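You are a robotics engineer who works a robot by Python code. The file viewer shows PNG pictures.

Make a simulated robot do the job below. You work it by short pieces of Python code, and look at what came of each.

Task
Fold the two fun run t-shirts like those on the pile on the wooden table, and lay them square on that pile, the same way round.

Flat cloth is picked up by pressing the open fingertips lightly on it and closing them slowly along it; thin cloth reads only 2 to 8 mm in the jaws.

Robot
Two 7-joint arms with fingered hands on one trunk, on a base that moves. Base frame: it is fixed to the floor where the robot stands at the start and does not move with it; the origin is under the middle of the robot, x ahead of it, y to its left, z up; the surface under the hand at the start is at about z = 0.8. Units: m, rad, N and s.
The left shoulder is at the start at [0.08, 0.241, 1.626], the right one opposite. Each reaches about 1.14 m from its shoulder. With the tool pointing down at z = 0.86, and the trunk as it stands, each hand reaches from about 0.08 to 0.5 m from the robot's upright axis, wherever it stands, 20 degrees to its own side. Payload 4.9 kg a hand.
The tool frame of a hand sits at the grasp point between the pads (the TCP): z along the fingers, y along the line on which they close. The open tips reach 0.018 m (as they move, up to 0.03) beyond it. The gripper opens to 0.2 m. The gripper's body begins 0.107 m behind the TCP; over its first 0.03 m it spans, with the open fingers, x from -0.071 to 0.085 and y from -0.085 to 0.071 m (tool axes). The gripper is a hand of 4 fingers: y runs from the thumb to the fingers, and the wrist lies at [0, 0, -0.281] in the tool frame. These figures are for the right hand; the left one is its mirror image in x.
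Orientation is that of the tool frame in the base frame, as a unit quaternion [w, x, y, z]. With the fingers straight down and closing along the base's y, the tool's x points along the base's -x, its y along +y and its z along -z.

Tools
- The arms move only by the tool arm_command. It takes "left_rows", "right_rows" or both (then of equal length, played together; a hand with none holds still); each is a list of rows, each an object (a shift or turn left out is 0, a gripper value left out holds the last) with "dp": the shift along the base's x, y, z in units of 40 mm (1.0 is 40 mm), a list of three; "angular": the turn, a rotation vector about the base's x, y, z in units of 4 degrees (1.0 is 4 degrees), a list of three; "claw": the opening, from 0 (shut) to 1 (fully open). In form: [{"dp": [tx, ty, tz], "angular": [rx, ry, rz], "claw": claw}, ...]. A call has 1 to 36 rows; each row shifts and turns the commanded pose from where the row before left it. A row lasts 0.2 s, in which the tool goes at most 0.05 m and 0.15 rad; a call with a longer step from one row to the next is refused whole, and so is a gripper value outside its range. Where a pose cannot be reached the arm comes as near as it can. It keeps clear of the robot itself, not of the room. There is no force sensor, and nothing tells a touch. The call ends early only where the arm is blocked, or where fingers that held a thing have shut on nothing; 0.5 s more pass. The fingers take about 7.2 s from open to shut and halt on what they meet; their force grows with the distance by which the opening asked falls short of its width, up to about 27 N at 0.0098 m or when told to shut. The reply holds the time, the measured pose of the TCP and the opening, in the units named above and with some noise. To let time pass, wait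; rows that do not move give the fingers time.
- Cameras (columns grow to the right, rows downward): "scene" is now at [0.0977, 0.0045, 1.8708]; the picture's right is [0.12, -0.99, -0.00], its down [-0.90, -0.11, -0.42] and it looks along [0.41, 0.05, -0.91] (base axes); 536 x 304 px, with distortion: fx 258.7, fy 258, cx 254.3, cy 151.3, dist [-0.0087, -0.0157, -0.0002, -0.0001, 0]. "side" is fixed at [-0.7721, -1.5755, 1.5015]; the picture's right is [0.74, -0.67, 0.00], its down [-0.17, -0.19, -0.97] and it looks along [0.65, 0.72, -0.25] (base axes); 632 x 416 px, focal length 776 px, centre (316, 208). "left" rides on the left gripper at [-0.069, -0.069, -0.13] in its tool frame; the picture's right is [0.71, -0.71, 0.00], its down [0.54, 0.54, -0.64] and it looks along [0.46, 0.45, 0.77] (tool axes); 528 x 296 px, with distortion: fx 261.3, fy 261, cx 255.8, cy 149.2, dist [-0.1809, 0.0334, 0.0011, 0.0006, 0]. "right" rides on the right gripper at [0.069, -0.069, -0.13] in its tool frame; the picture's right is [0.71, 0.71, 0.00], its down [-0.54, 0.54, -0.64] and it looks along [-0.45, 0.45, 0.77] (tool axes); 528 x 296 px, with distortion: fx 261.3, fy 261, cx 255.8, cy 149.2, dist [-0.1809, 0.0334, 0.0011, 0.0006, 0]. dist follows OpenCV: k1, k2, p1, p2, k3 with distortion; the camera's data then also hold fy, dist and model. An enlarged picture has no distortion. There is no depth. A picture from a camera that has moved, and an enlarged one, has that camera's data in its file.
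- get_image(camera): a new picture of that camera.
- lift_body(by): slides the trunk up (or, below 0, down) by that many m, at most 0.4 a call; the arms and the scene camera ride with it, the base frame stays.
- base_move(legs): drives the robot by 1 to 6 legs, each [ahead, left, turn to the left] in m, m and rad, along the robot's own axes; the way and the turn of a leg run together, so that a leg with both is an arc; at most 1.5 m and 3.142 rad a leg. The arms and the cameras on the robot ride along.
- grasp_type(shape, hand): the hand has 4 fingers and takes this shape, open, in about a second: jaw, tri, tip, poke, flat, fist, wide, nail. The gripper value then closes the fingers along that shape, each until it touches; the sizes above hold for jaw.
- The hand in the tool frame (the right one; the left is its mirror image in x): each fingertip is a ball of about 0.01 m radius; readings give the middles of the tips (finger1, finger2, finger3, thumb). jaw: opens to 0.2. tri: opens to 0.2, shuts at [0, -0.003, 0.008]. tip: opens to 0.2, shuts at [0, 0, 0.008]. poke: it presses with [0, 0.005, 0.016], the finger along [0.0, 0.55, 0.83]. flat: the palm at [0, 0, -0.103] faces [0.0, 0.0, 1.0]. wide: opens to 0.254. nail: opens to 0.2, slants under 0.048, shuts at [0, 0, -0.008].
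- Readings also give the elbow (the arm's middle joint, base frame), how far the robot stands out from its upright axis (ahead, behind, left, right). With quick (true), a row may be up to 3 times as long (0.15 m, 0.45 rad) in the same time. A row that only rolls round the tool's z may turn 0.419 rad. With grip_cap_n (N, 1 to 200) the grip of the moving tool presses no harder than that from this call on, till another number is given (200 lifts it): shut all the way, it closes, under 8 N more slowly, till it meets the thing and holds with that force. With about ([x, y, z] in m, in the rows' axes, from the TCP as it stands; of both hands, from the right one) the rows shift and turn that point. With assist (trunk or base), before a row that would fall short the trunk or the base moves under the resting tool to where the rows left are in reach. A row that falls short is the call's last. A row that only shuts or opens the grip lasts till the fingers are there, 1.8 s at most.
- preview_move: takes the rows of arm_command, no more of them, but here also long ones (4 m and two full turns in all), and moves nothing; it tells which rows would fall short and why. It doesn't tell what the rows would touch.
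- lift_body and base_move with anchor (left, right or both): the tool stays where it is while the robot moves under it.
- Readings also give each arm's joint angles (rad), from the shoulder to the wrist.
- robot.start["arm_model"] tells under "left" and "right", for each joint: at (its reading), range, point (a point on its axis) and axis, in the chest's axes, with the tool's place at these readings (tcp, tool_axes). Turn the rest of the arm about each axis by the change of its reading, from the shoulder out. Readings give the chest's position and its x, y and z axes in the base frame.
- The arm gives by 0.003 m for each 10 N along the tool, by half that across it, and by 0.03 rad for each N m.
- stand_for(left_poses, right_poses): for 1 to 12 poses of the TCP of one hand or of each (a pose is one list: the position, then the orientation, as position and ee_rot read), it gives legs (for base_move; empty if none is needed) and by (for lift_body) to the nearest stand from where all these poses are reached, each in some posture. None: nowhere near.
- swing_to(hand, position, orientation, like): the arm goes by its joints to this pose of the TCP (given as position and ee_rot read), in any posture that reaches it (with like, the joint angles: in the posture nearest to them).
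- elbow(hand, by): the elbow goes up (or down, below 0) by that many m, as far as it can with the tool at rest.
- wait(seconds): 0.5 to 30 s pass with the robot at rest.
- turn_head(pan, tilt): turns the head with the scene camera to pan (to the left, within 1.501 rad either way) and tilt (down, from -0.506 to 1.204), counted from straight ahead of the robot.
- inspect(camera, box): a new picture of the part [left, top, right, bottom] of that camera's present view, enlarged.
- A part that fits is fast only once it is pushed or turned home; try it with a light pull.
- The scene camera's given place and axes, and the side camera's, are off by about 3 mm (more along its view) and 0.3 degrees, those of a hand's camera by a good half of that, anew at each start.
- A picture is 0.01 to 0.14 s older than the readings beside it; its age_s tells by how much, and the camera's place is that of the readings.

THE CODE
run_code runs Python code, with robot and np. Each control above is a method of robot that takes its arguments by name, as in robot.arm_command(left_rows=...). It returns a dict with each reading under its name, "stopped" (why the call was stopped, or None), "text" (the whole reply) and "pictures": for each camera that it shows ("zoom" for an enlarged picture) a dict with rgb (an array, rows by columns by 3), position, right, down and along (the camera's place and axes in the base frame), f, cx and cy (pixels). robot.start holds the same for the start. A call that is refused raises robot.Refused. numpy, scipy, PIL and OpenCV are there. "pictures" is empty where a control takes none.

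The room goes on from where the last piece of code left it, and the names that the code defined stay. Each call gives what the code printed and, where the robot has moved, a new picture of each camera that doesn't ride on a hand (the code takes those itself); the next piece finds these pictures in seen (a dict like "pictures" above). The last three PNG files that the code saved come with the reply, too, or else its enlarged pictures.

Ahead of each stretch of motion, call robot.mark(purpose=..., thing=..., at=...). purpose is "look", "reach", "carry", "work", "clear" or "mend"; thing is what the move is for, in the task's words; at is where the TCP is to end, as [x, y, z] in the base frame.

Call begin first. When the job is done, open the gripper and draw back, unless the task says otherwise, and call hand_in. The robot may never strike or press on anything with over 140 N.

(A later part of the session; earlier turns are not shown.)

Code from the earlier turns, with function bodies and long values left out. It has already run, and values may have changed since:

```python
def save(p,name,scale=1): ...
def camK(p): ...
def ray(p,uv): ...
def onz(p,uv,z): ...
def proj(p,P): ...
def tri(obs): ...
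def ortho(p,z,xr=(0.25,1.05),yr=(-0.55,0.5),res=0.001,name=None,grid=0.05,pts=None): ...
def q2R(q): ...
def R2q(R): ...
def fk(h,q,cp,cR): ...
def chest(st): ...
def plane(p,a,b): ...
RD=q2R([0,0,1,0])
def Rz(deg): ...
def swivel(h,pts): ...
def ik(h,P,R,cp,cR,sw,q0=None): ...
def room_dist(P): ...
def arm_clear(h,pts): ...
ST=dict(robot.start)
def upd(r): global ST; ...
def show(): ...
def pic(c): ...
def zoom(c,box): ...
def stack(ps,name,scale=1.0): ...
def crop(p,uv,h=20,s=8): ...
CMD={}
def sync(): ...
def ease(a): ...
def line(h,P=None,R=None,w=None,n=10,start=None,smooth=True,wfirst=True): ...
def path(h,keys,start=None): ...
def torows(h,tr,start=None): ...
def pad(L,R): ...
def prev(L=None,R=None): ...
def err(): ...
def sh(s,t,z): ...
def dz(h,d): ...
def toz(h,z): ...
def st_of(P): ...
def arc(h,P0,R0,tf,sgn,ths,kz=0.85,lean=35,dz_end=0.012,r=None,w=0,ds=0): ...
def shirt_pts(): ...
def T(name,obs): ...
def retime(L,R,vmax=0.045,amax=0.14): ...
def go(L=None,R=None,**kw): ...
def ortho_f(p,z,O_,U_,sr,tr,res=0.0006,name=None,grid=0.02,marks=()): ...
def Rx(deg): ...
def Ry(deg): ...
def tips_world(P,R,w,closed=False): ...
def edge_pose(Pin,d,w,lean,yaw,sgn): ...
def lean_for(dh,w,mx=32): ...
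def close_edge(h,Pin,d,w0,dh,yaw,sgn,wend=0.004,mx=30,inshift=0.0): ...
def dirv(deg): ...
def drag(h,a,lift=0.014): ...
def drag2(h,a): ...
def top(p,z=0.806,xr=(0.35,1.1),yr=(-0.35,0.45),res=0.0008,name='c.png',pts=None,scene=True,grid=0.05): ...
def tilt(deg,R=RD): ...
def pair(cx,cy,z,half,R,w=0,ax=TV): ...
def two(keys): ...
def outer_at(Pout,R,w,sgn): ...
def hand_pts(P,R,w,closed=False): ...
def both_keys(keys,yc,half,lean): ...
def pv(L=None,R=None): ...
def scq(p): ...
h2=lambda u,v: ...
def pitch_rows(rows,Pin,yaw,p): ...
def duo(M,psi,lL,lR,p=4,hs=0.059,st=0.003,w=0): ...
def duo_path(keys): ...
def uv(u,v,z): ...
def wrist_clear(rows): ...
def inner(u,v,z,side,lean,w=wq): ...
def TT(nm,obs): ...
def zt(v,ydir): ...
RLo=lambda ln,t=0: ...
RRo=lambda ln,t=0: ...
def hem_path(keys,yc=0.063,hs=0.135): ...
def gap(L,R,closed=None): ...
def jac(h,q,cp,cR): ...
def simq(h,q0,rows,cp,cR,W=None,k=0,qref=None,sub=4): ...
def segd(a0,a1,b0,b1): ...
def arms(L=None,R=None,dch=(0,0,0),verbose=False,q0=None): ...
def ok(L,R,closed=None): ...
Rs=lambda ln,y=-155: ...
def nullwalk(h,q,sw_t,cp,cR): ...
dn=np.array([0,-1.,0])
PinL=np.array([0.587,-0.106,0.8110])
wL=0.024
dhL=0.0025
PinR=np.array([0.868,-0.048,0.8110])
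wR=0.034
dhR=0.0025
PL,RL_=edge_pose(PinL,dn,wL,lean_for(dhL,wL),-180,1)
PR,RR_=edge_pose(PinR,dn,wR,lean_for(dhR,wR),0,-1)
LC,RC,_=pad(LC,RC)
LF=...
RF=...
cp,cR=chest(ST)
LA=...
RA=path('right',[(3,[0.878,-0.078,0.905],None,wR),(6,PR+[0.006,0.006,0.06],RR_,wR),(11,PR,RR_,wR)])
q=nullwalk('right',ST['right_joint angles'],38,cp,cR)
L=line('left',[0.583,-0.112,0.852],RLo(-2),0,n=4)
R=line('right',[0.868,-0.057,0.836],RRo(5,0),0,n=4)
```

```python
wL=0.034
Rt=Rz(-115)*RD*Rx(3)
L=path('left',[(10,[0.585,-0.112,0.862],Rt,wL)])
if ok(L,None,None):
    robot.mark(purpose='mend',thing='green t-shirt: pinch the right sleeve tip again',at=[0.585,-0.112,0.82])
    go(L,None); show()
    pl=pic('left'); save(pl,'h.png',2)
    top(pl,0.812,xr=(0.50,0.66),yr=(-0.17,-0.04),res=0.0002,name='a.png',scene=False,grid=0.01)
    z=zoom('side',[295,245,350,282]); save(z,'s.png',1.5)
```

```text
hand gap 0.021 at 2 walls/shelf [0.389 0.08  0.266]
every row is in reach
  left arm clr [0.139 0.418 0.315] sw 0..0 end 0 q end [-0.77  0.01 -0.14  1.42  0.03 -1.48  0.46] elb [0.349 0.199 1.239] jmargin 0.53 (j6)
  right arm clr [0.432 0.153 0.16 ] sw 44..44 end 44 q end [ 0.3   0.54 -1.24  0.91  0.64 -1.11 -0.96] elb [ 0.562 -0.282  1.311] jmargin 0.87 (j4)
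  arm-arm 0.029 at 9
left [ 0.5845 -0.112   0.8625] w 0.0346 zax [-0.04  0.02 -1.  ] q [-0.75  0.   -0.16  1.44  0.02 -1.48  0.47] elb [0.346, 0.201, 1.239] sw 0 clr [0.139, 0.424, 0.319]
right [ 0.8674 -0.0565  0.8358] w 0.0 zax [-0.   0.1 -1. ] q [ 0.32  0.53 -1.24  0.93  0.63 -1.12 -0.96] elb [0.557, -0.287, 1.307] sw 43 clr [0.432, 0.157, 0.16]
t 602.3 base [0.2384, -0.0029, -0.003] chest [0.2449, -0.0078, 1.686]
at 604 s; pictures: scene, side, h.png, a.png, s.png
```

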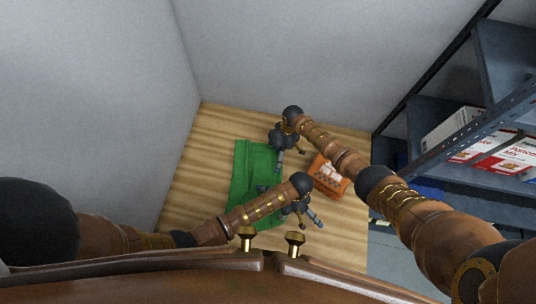

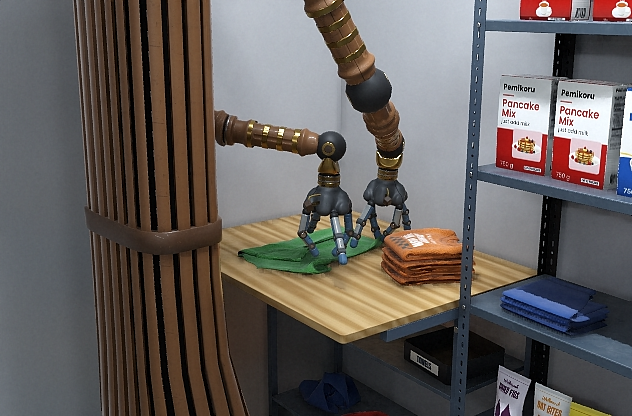

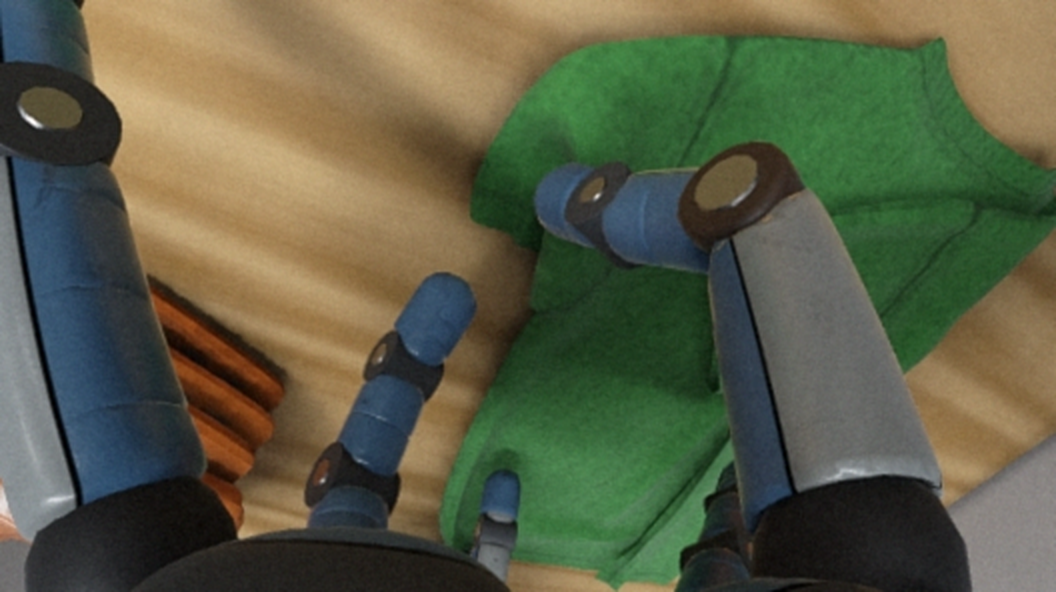

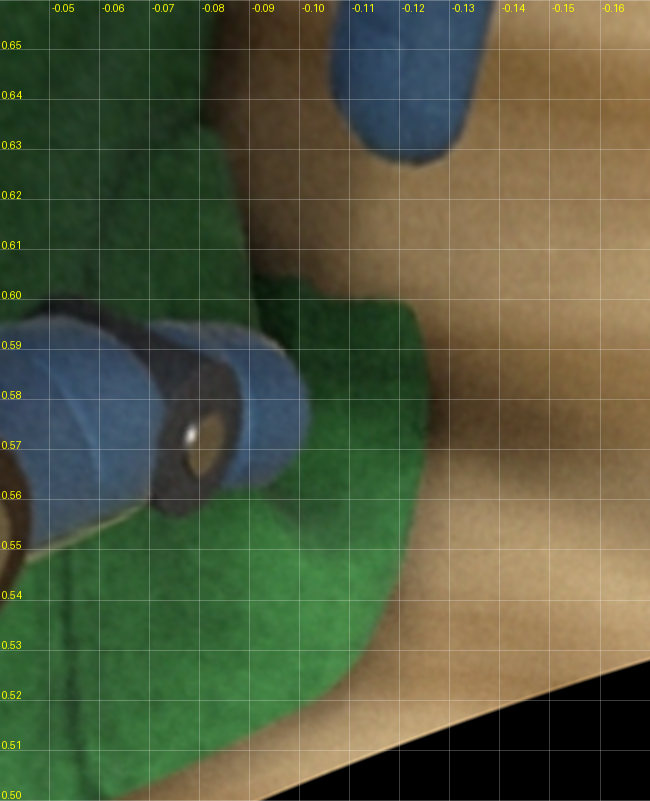

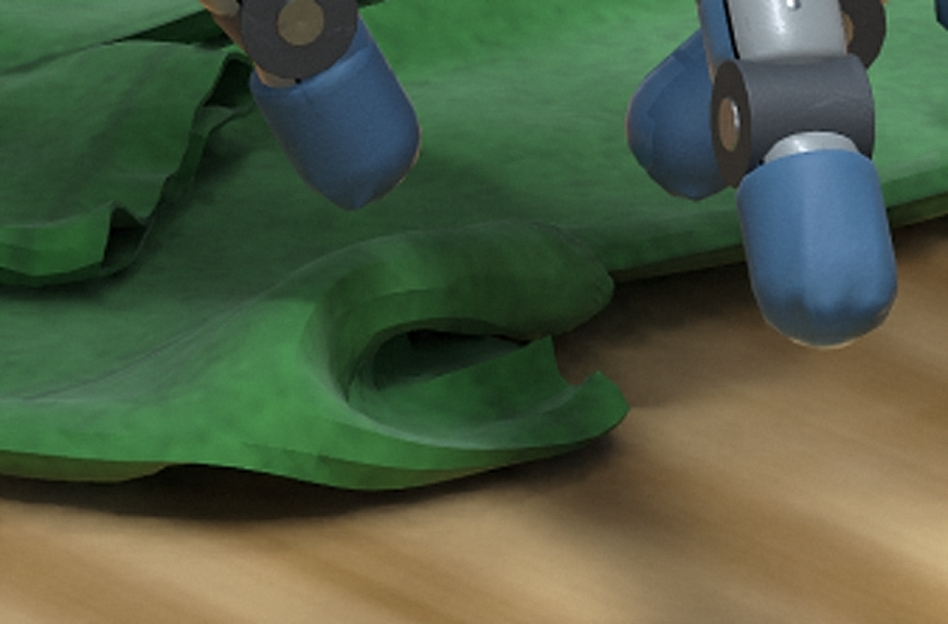

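```python
d=np.array([0.985,-0.174,0]); PinL=np.array([0.566,-0.109,0.8115]); dhL=0.0025
PL,RL_=edge_pose(PinL,d,wL,lean_for(dhL,wL),-100,1); print(tips_world(PL,RL_,wL).round(4))
LA=path('left',[(3,PL+[0,-0.002,0.02],RL_,wL),(6,PL,RL_,wL)])
LC=close_edge('left',PinL,d,wL,dhL,-100,1,mx=6)
LU=line('left',LC[-1][0]+[-0.002,0.002,0.028],Rz(-112)*RD,0,n=4,start=LC[-1])
if ok(LA+LC+LU,None,None):
    go(LA+[LA[-1]]+LC+[LC[-1]]*2+LU,None); print(ST['left_fingertips'],ST['right_fingertips'])
    pl=pic('left'); save(pl,'h.png',2)
    z=zoom('side',[280,225,365,285]); save(z,'s.png',1.5)
```

```text
[[ 0.6189  0.0299  0.8312]
 [ 0.5682 -0.2576  0.8312]
 [ 0.6191 -0.1184  0.809 ]
 [ 0.566  -0.109   0.8115]]
hand gap 0.104 at 5 walls/shelf [0.381 0.08  0.231]
every row is in reach
  left arm clr [0.139 0.41  0.315] sw -0..1 end -0 q end [-0.76 -0.03 -0.16  1.42 -0.   -1.4   0.54] elb [0.336 0.21  1.238] jmargin 0.54 (j6)
  right arm clr [0.432 0.153 0.16 ] sw 44..44 end 44 q end [ 0.3   0.54 -1.24  0.91  0.64 -1.11 -0.96] elb [ 0.562 -0.282  1.311] jmargin 0.87 (j4)
  arm-arm 0.030 at 0
[[-0.1226, -0.0002, 0.0033], [0.0016, 0.0074, 0.0104], [0.1229, -0.0002, 0.0032], [0.0005, -0.0084, 0.0088]] [[0.1158, 0.0006, 0.0059], [-0.0003, 0.0095, 0.009], [-0.1162, -0.0001, 0.0055], [0.0004, -0.0095, 0.0095]]
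at 612 s; pictures: scene, side, h.png, s.png
```

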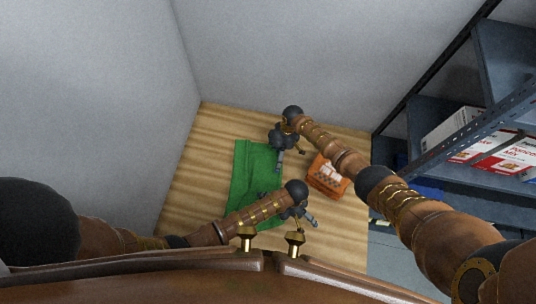

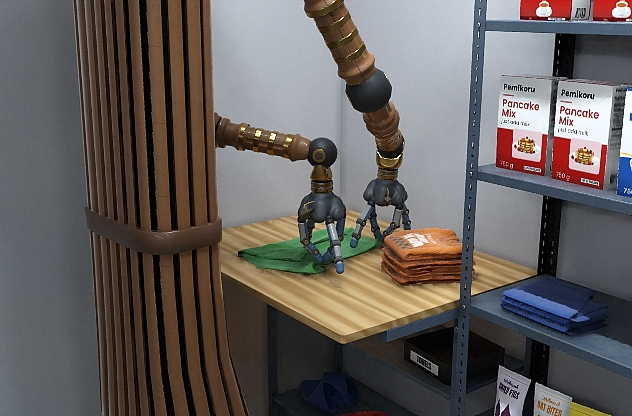

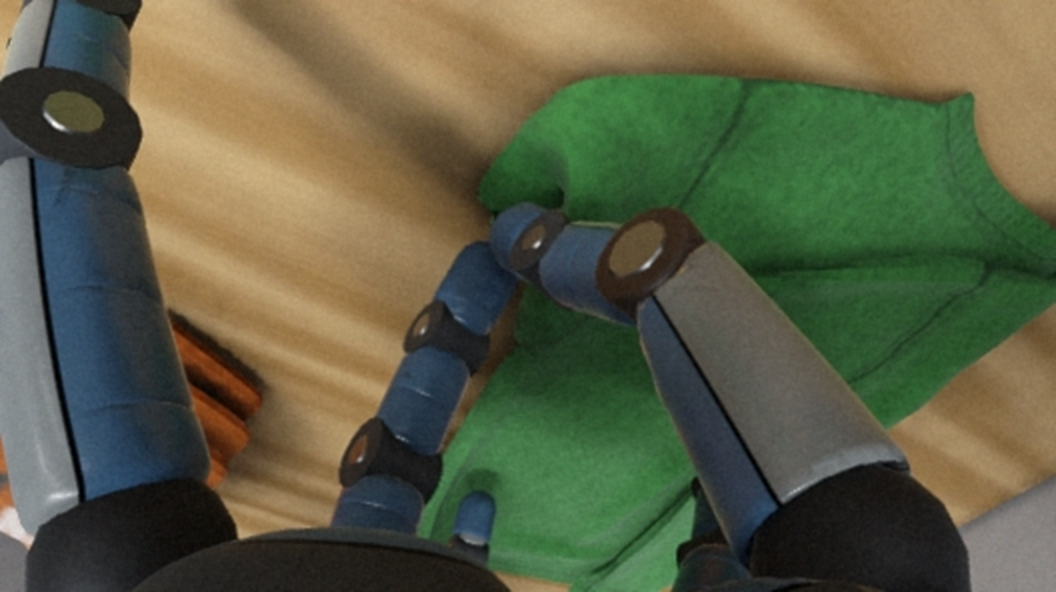

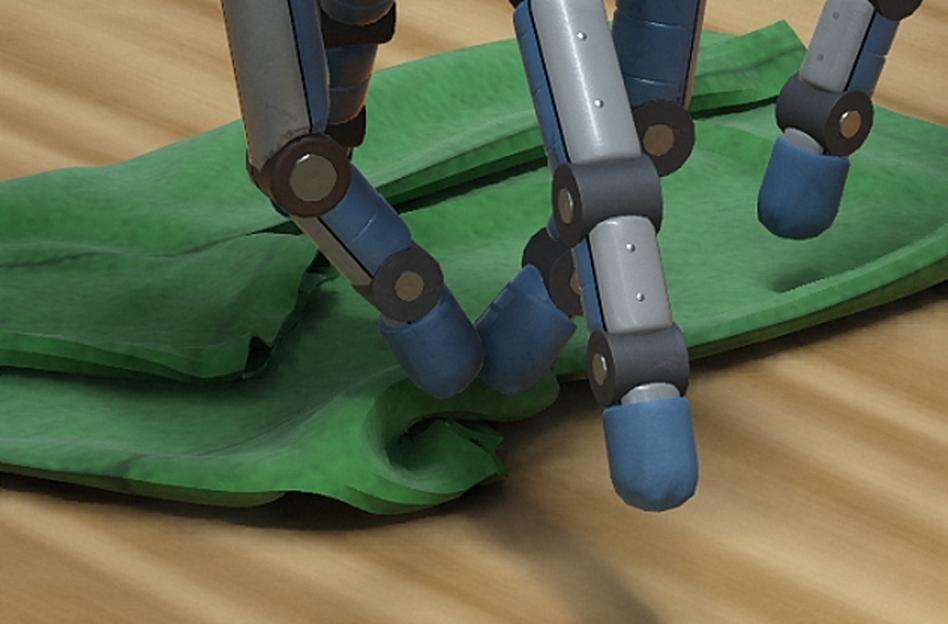

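```python
wL=0.034
Rt=Rz(-192)*RD*Rx(2)
L=path('left',[(3,[0.572,-0.109,0.858],Rz(-125)*RD,wL),(12,[0.547,-0.112,0.858],Rt,wL)])
if ok(L,None,None):
    robot.mark(purpose='mend',thing='green t-shirt: pinch the right sleeve by its top edge',at=[0.547,-0.11,0.82])
    go(L,None); show()
    pl=pic('left'); save(pl,'h.png',2)
    top(pl,0.812,xr=(0.49,0.65),yr=(-0.17,-0.02),res=0.0002,name='a.png',scene=False,grid=0.01)
    z=zoom('side',[295,245,350,282]); save(z,'s.png',1.5)
```

```text
hand gap 0.043 at 5 walls/shelf [0.387 0.08  0.274]
every row is in reach
  left arm clr [0.139 0.442 0.328] sw -1..-0 end -1 q end [-0.81 -0.05 -0.18  1.48 -0.03 -1.46 -0.78] elb [0.326 0.217 1.237] jmargin 0.55 (j6)
  right arm clr [0.432 0.153 0.161] sw 44..44 end 44 q end [ 0.3   0.54 -1.24  0.9   0.64 -1.11 -0.96] elb [ 0.562 -0.282  1.311] jmargin 0.87 (j4)
  arm-arm 0.054 at 2
left [ 0.5464 -0.112   0.8589] w 0.0352 zax [ 0.    0.03 -1.  ] q [-0.8  -0.06 -0.19  1.5  -0.03 -1.46 -0.78] elb [0.323, 0.219, 1.237] sw -1 clr [0.139, 0.476, 0.333]
right [ 0.8673 -0.0565  0.8359] w 0.0 zax [-0.   0.1 -1. ] q [ 0.32  0.53 -1.24  0.93  0.63 -1.12 -0.96] elb [0.558, -0.286, 1.308] sw 43 clr [0.433, 0.157, 0.16]
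t 617.9 base [0.2384, -0.0029, -0.003] chest [0.2445, -0.0077, 1.686]
at 619 s; pictures: scene, side, h.png, a.png, s.png
```

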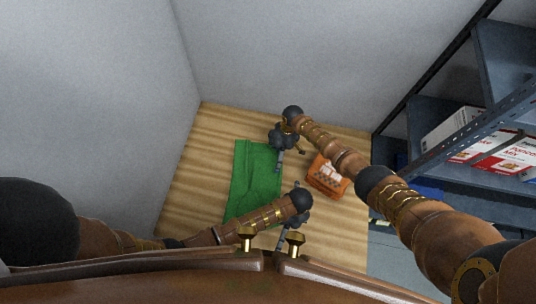

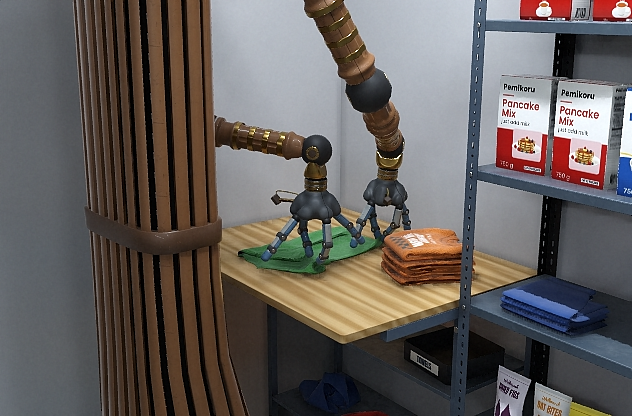

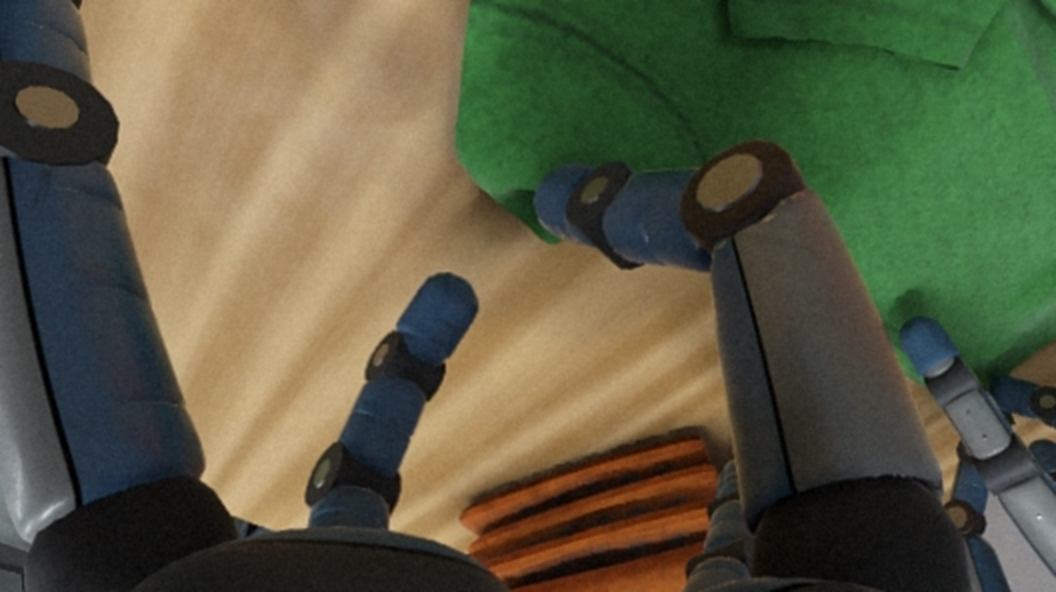

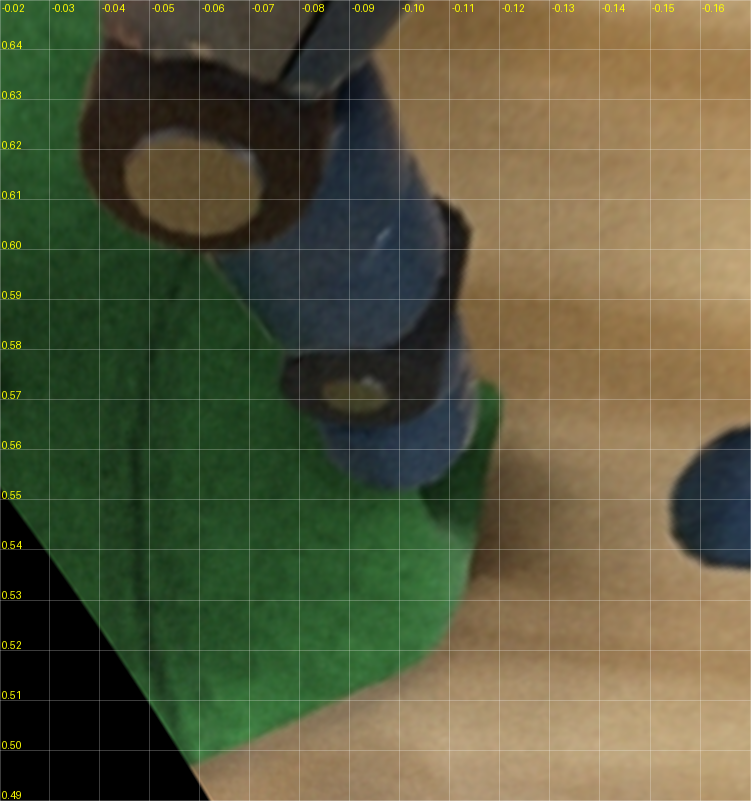

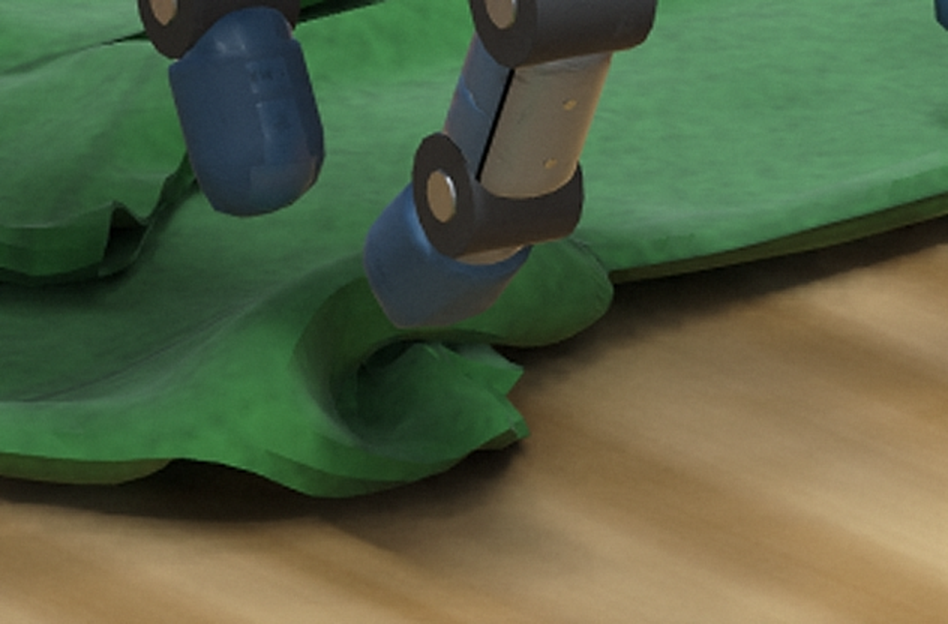

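```python
wL=0.0352; d=np.array([-0.208,-0.978,0]); PinL=np.array([0.544,-0.075,0.812]); dhL=0.003
PL,RL_=edge_pose(PinL,d,wL,lean_for(dhL,wL),-192,1); print(tips_world(PL,RL_,wL).round(4))
LA=path('left',[(3,PL+[0,0,0.02],RL_,0.034),(6,PL,RL_,0.034)])
LC=close_edge('left',PinL,d,wL,dhL,-192,1,mx=7)
LU=line('left',LC[-1][0]+[0.002,0.002,0.028],Rz(-186)*RD,0,n=4,start=LC[-1])
if ok(LA+LC+LU,None,None):
    go(LA+[LA[-1]]+LC+[LC[-1]]*2+LU,None); print(ST['left_fingertips'],ST['right_fingertips'])
    pl=pic('left'); save(pl,'h.png',2)
    z=zoom('side',[270,225,355,285]); save(z,'s.png',1.5)
```

```text
[[ 0.6808 -0.1334  0.8315]
 [ 0.3952 -0.0727  0.8315]
 [ 0.5325 -0.1289  0.809 ]
 [ 0.544  -0.075   0.812 ]]
hand gap 0.060 at 18 walls/shelf [0.399 0.08  0.326]
every row is in reach
  left arm clr [0.139 0.474 0.331] sw -2..-1 end -2 q end [-0.77 -0.11 -0.16  1.51 -0.02 -1.4  -0.74] elb [0.307 0.237 1.237] jmargin 0.56 (j6)
  right arm clr [0.432 0.153 0.161] sw 44..44 end 44 q end [ 0.3   0.54 -1.24  0.9   0.64 -1.11 -0.96] elb [ 0.562 -0.282  1.311] jmargin 0.87 (j4)
  arm-arm 0.070 at 0
[[-0.116, 0.0009, 0.0062], [-0.0006, 0.0038, 0.0106], [0.1163, 0.0003, 0.0057], [0.0008, -0.0149, 0.0116]] [[0.1158, 0.0006, 0.0059], [-0.0003, 0.0095, 0.009], [-0.1162, -0.0001, 0.0055], [0.0004, -0.0095, 0.0095]]
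at 628 s; pictures: scene, side, h.png, s.png
```

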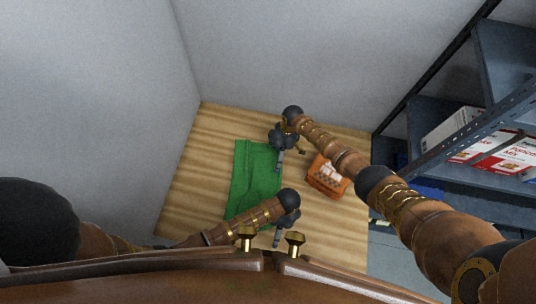

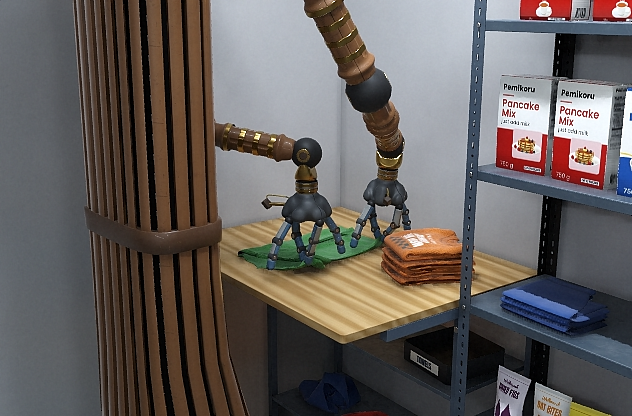

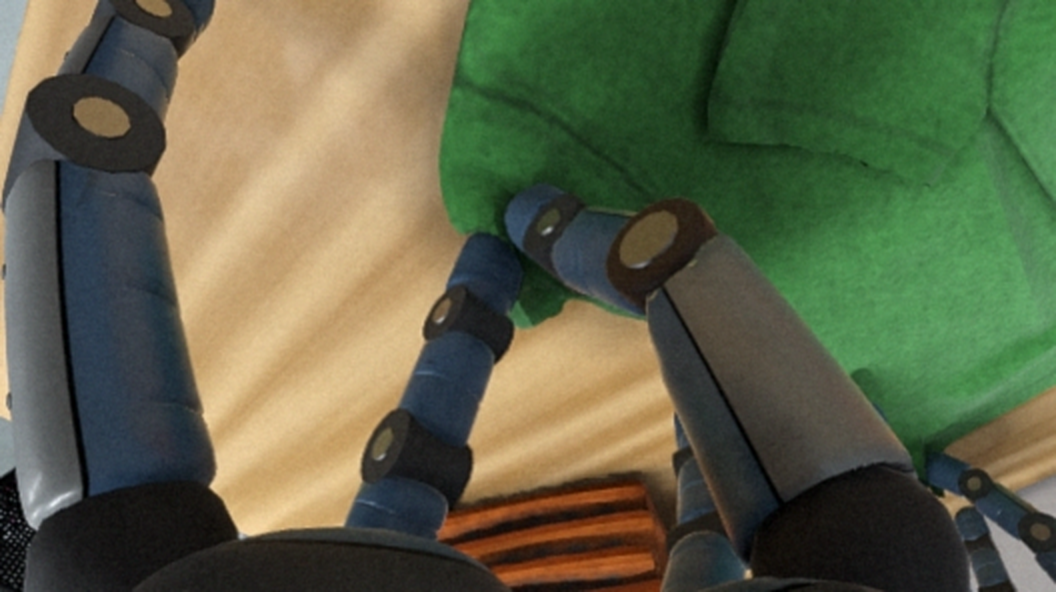

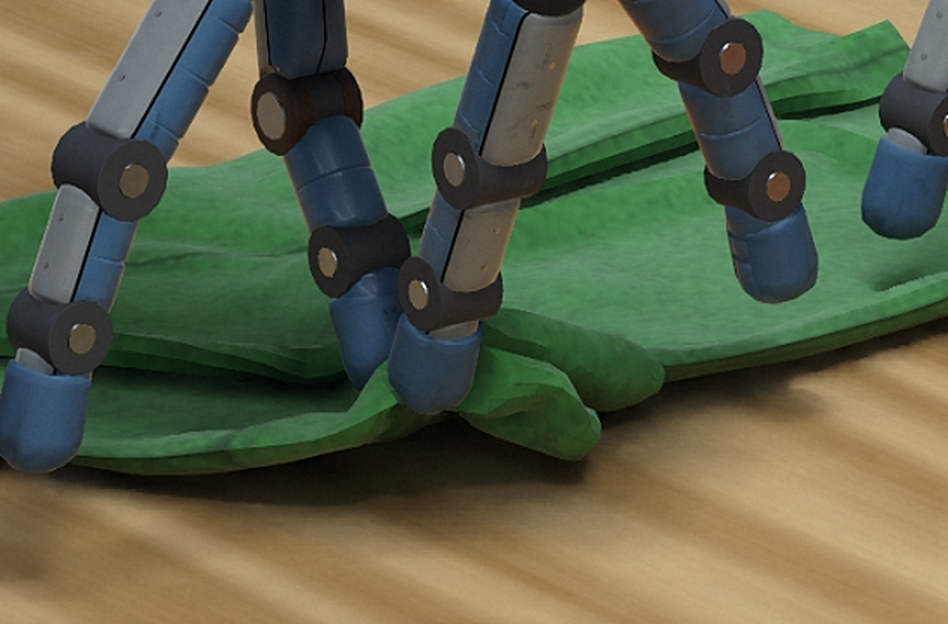

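```python
Ly=lambda yw,ln: Rx(-ln)*Rz(yw)*RD
print(Ly(-125,5).apply([0,0,1]))
L=path('left',[(4,[0.538,-0.063,0.887],Ly(-178,3),0),(8,[0.534,-0.018,0.906],Ly(-160,6),0),(12,[0.532,0.03,0.895],Ly(-142,7),0),(15,[0.533,0.058,0.869],Ly(-130,6),0),(18,[0.533,0.068,0.852],Ly(-126,4),0)])
R=path('right',[(4,[0.868,-0.043,0.855],RRo(4,1),0),(8,[0.868,-0.018,0.868],RRo(2,3),0),(12,[0.868,0.01,0.866],RRo(0,4),0),(15,[0.868,0.031,0.853],RRo(-3,4),0),(18,[0.868,0.042,0.837],RRo(-5,4),0)])
if ok(L,R,True):
    robot.mark(purpose='work',thing='green t-shirt: fold the right side in',at=[0.533,0.068,0.852])
    go(L,R); show(); print(ST['left_fingertips'],ST['right_fingertips'])
    pl=pic('left'); pr=pic('right')
    stack([pl,pr],'h.png',1.3)
    z=zoom('side',[225,195,385,285]); save(z,'s.png',1.5)
    top(zoom('scene',[150,85,340,255]),0.806,xr=(0.38,0.98),yr=(-0.22,0.36),res=0.0006,name='c.png',grid=0.02)
```

```text
[-6.93889390e-18 -8.71557427e-02 -9.96194698e-01]
hand gap 0.080 at 0 walls/shelf [0.253 0.08  0.352]
every row is in reach
  left arm clr [0.092 0.477 0.367] sw -4..-2 end -4 q end [-0.47 -0.4  -0.08  1.76  0.03 -1.33 -0.09] elb [0.196 0.295 1.258] jmargin 0.55 (j6)
  right arm clr [0.286 0.154 0.16 ] sw 42..51 end 51 q end [-0.12  0.66 -1.2   0.67  0.59 -1.09 -0.67] elb [ 0.597 -0.173  1.343] jmargin 0.63 (j4)
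  arm-arm 0.091 at 0
left [0.5332 0.0698 0.8529] w 0.0 zax [ 0.   -0.08 -1.  ] q [-0.53 -0.41 -0.04  1.77  0.05 -1.32 -0.08] elb [0.198, 0.304, 1.26] sw -2 clr [0.088, 0.506, 0.538]
right [0.8675 0.0417 0.8367] w 0.0 zax [ 0.07 -0.08 -0.99] q [-0.1   0.65 -1.21  0.71  0.57 -1.1  -0.66] elb [0.596, -0.183, 1.339] sw 51 clr [0.287, 0.189, 0.243]
t 635.3 base [0.2384, -0.0029, -0.003] chest [0.2441, -0.0055, 1.6861]
[[-0.1145, -0.0002, 0.006], [-0.0032, 0.0038, 0.0117], [0.1163, 0.0003, 0.0057], [0.0003, -0.0142, 0.0105]] [[0.1158, 0.0006, 0.0059], [-0.0003, 0.0082, 0.0086], [-0.1162, -0.0001, 0.0055], [0.0004, -0.0095, 0.0095]]
at 637 s; pictures: scene, side, h.png, s.png, c.png
```

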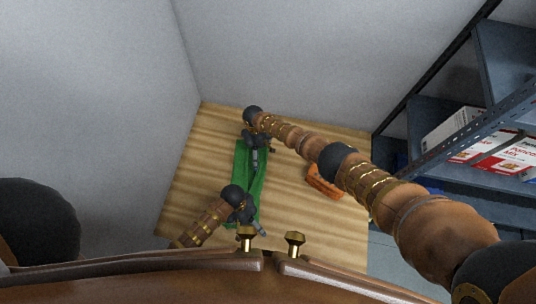

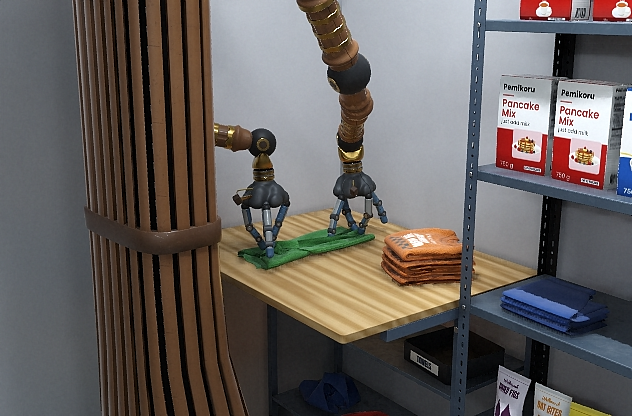

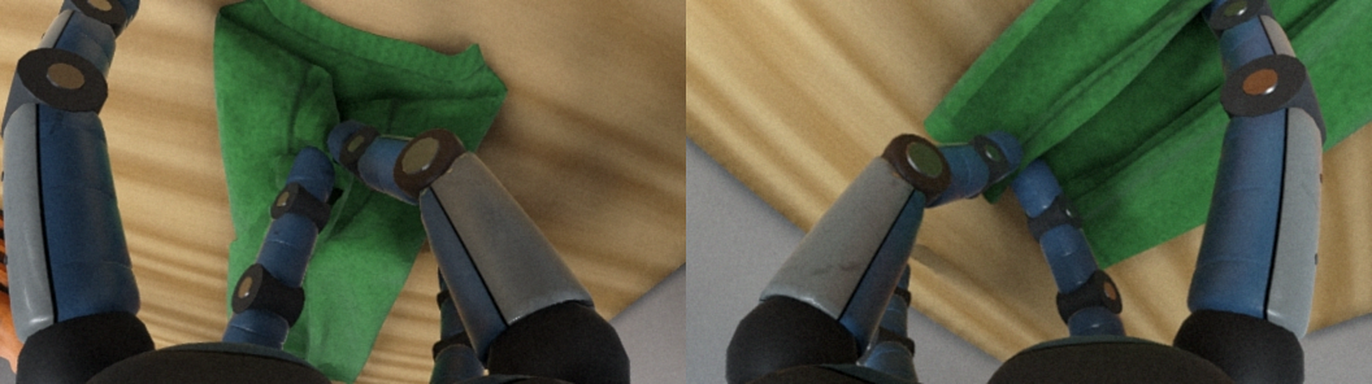

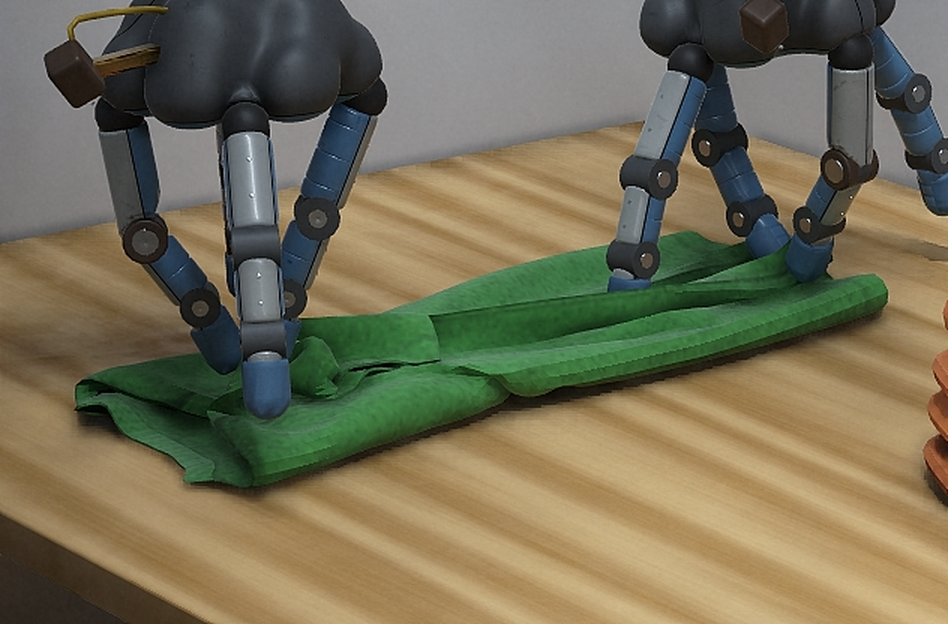

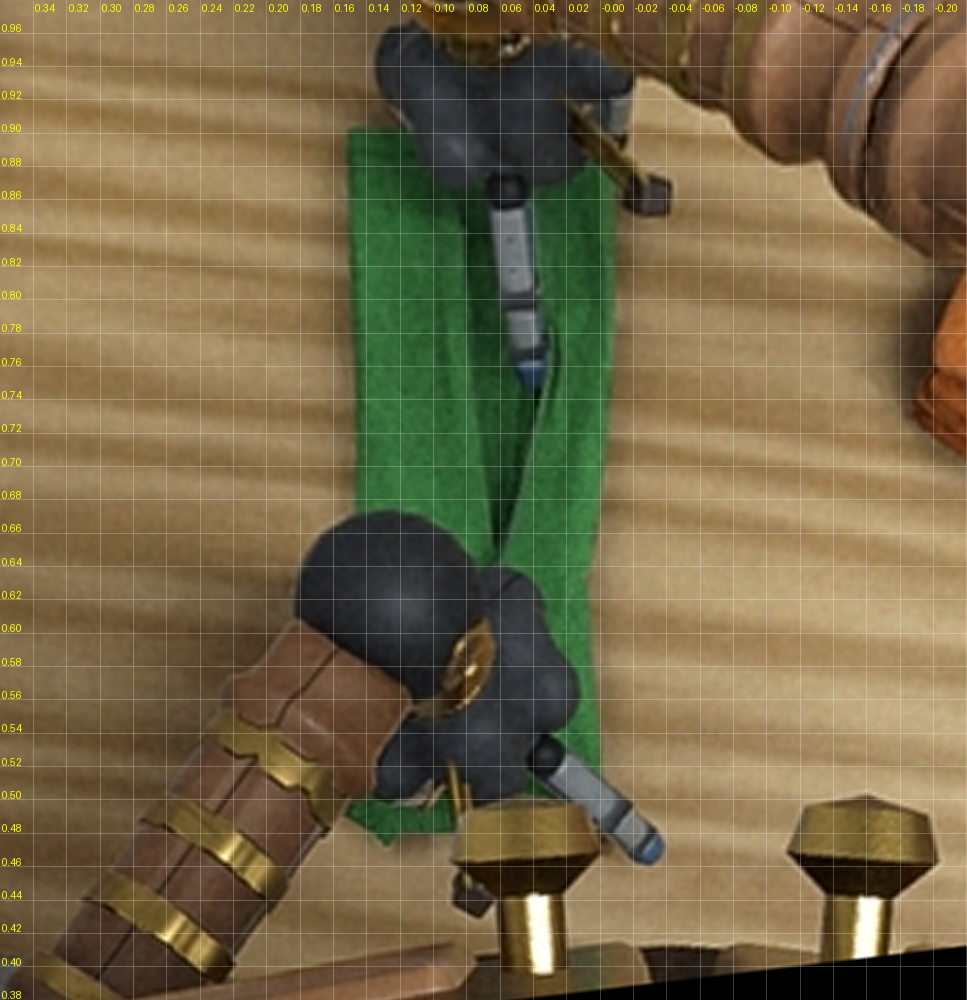

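```python
zl=zoom('left',[140,0,420,200]); save(zl,'h.png',2)
top(pl,0.812,xr=(0.45,0.92),yr=(-0.06,0.20),res=0.0004,name='a.png',scene=False,grid=0.02)
z=zoom('side',[235,230,320,280]); save(z,'s.png',1.7)
```

```text
at 641 s; pictures: h.png, a.png, s.png
```

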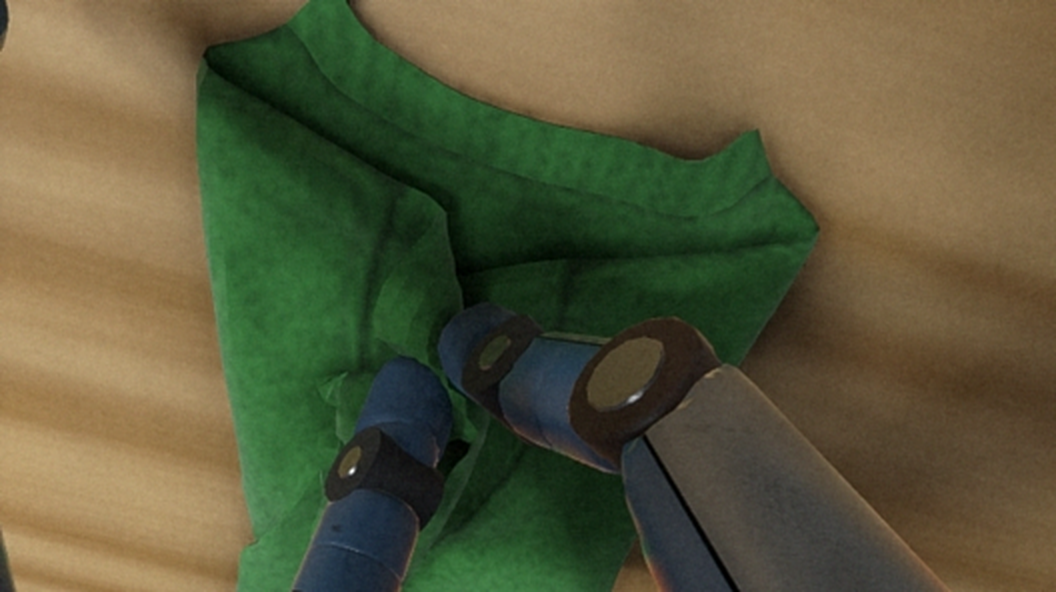

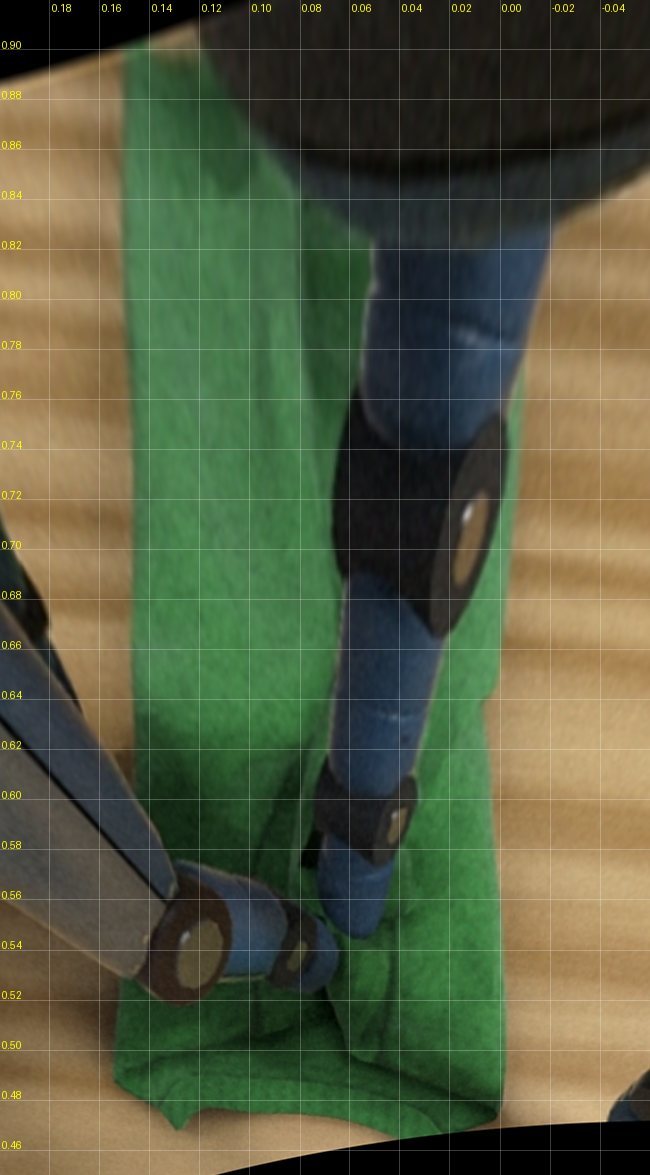

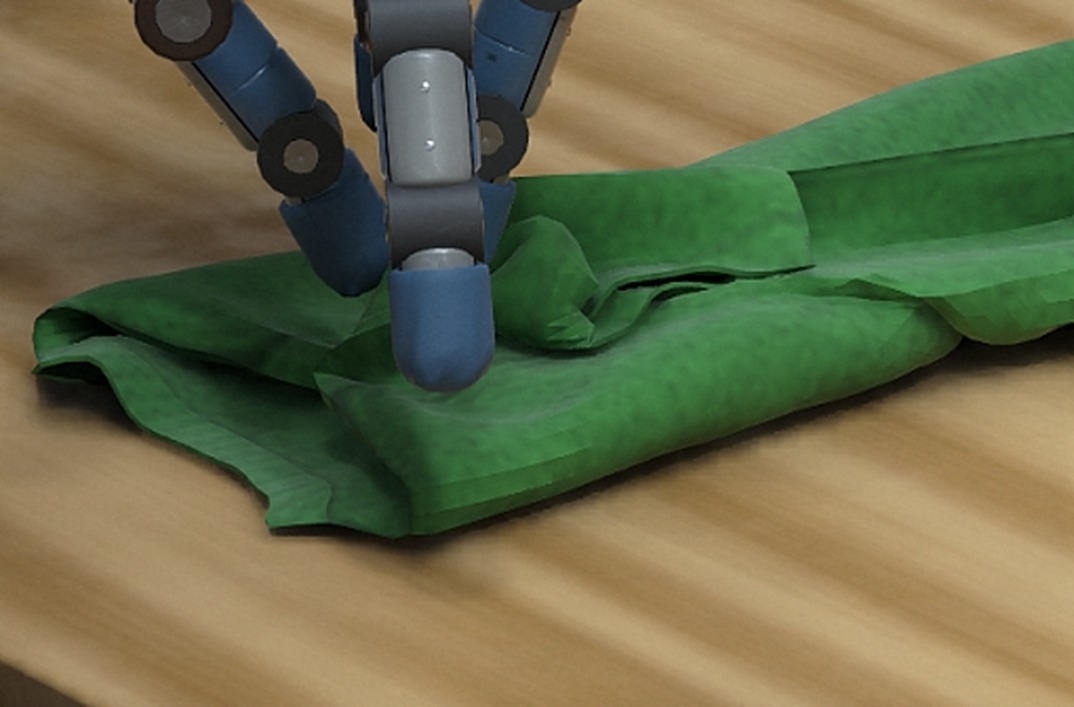

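```python
L=path('left',[(3,[0.535,0.045,0.878],Ly(-132,3),0),(6,[0.538,-0.01,0.889],Ly(-145,2),0),(10,[0.541,-0.066,0.862],Ly(-155,0),0),(14,[0.539,-0.022,0.878],Ly(-148,3),0),(17,[0.538,0.012,0.868],Ly(-138,4),0),(20,[0.538,0.029,0.851],Ly(-132,4),0)])
R=path('right',[(3,[0.868,0.024,0.857],RRo(-2,2),0),(6,[0.868,-0.014,0.864],RRo(2,1),0),(10,[0.868,-0.052,0.843],RRo(4,0),0),(14,[0.868,-0.022,0.856],RRo(0,0),0),(17,[0.868,0.002,0.850],RRo(-5,0),0),(20,[0.868,0.014,0.837],RRo(-9,1),0)])
if ok(L,R,True):
    robot.mark(purpose='mend',thing='green t-shirt: move the right crease out',at=[0.538,0.029,0.851])
    go(L,R); show(); print(ST['left_fingertips'],ST['right_fingertips'])
    pl=pic('left'); pr=pic('right')
    stack([pl,pr],'h.png',1.3)
    z=zoom('side',[225,195,385,285]); save(z,'s.png',1.5)
    top(zoom('scene',[150,85,340,255]),0.806,xr=(0.38,0.98),yr=(-0.22,0.36),res=0.0006,name='c.png',grid=0.02)
```

```text
hand gap 0.091 at 9 walls/shelf [0.258 0.08  0.364]
every row is in reach
  left arm clr [0.091 0.48  0.382] sw -4..-3 end -4 q end [-0.57 -0.34 -0.09  1.71  0.03 -1.34 -0.09] elb [0.224 0.293 1.25 ] jmargin 0.54 (j6)
  right arm clr [0.292 0.154 0.163] sw 43..54 end 54 q end [-0.15  0.69 -1.2   0.59  0.63 -1.14 -0.71] elb [ 0.605 -0.163  1.352] jmargin 0.55 (j4)
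  arm-arm 0.096 at 9
left [0.5378 0.0303 0.8512] w 0.0 zax [ 0.   -0.07 -1.  ] q [-0.55 -0.35 -0.1   1.73  0.02 -1.33 -0.1 ] elb [0.219, 0.292, 1.253] sw -4 clr [0.1, 0.499, 0.498]
right [0.8677 0.0136 0.8374] w 0.0 zax [ 0.01 -0.16 -0.99] q [-0.13  0.68 -1.2   0.62  0.61 -1.16 -0.7 ] elb [0.604, -0.172, 1.348] sw 53 clr [0.293, 0.173, 0.25]
t 648.0 base [0.2384, -0.0029, -0.003] chest [0.2442, -0.006, 1.6864]
[[-0.1145, -0.0002, 0.006], [-0.0032, 0.0038, 0.0117], [0.1163, 0.0003, 0.0057], [0.0003, -0.0142, 0.0105]] [[0.1158, 0.0006, 0.0059], [-0.0003, 0.0082, 0.0086], [-0.1162, -0.0001, 0.0055], [0.0004, -0.0095, 0.0095]]
at 650 s; pictures: scene, side, h.png, s.png, c.png
```

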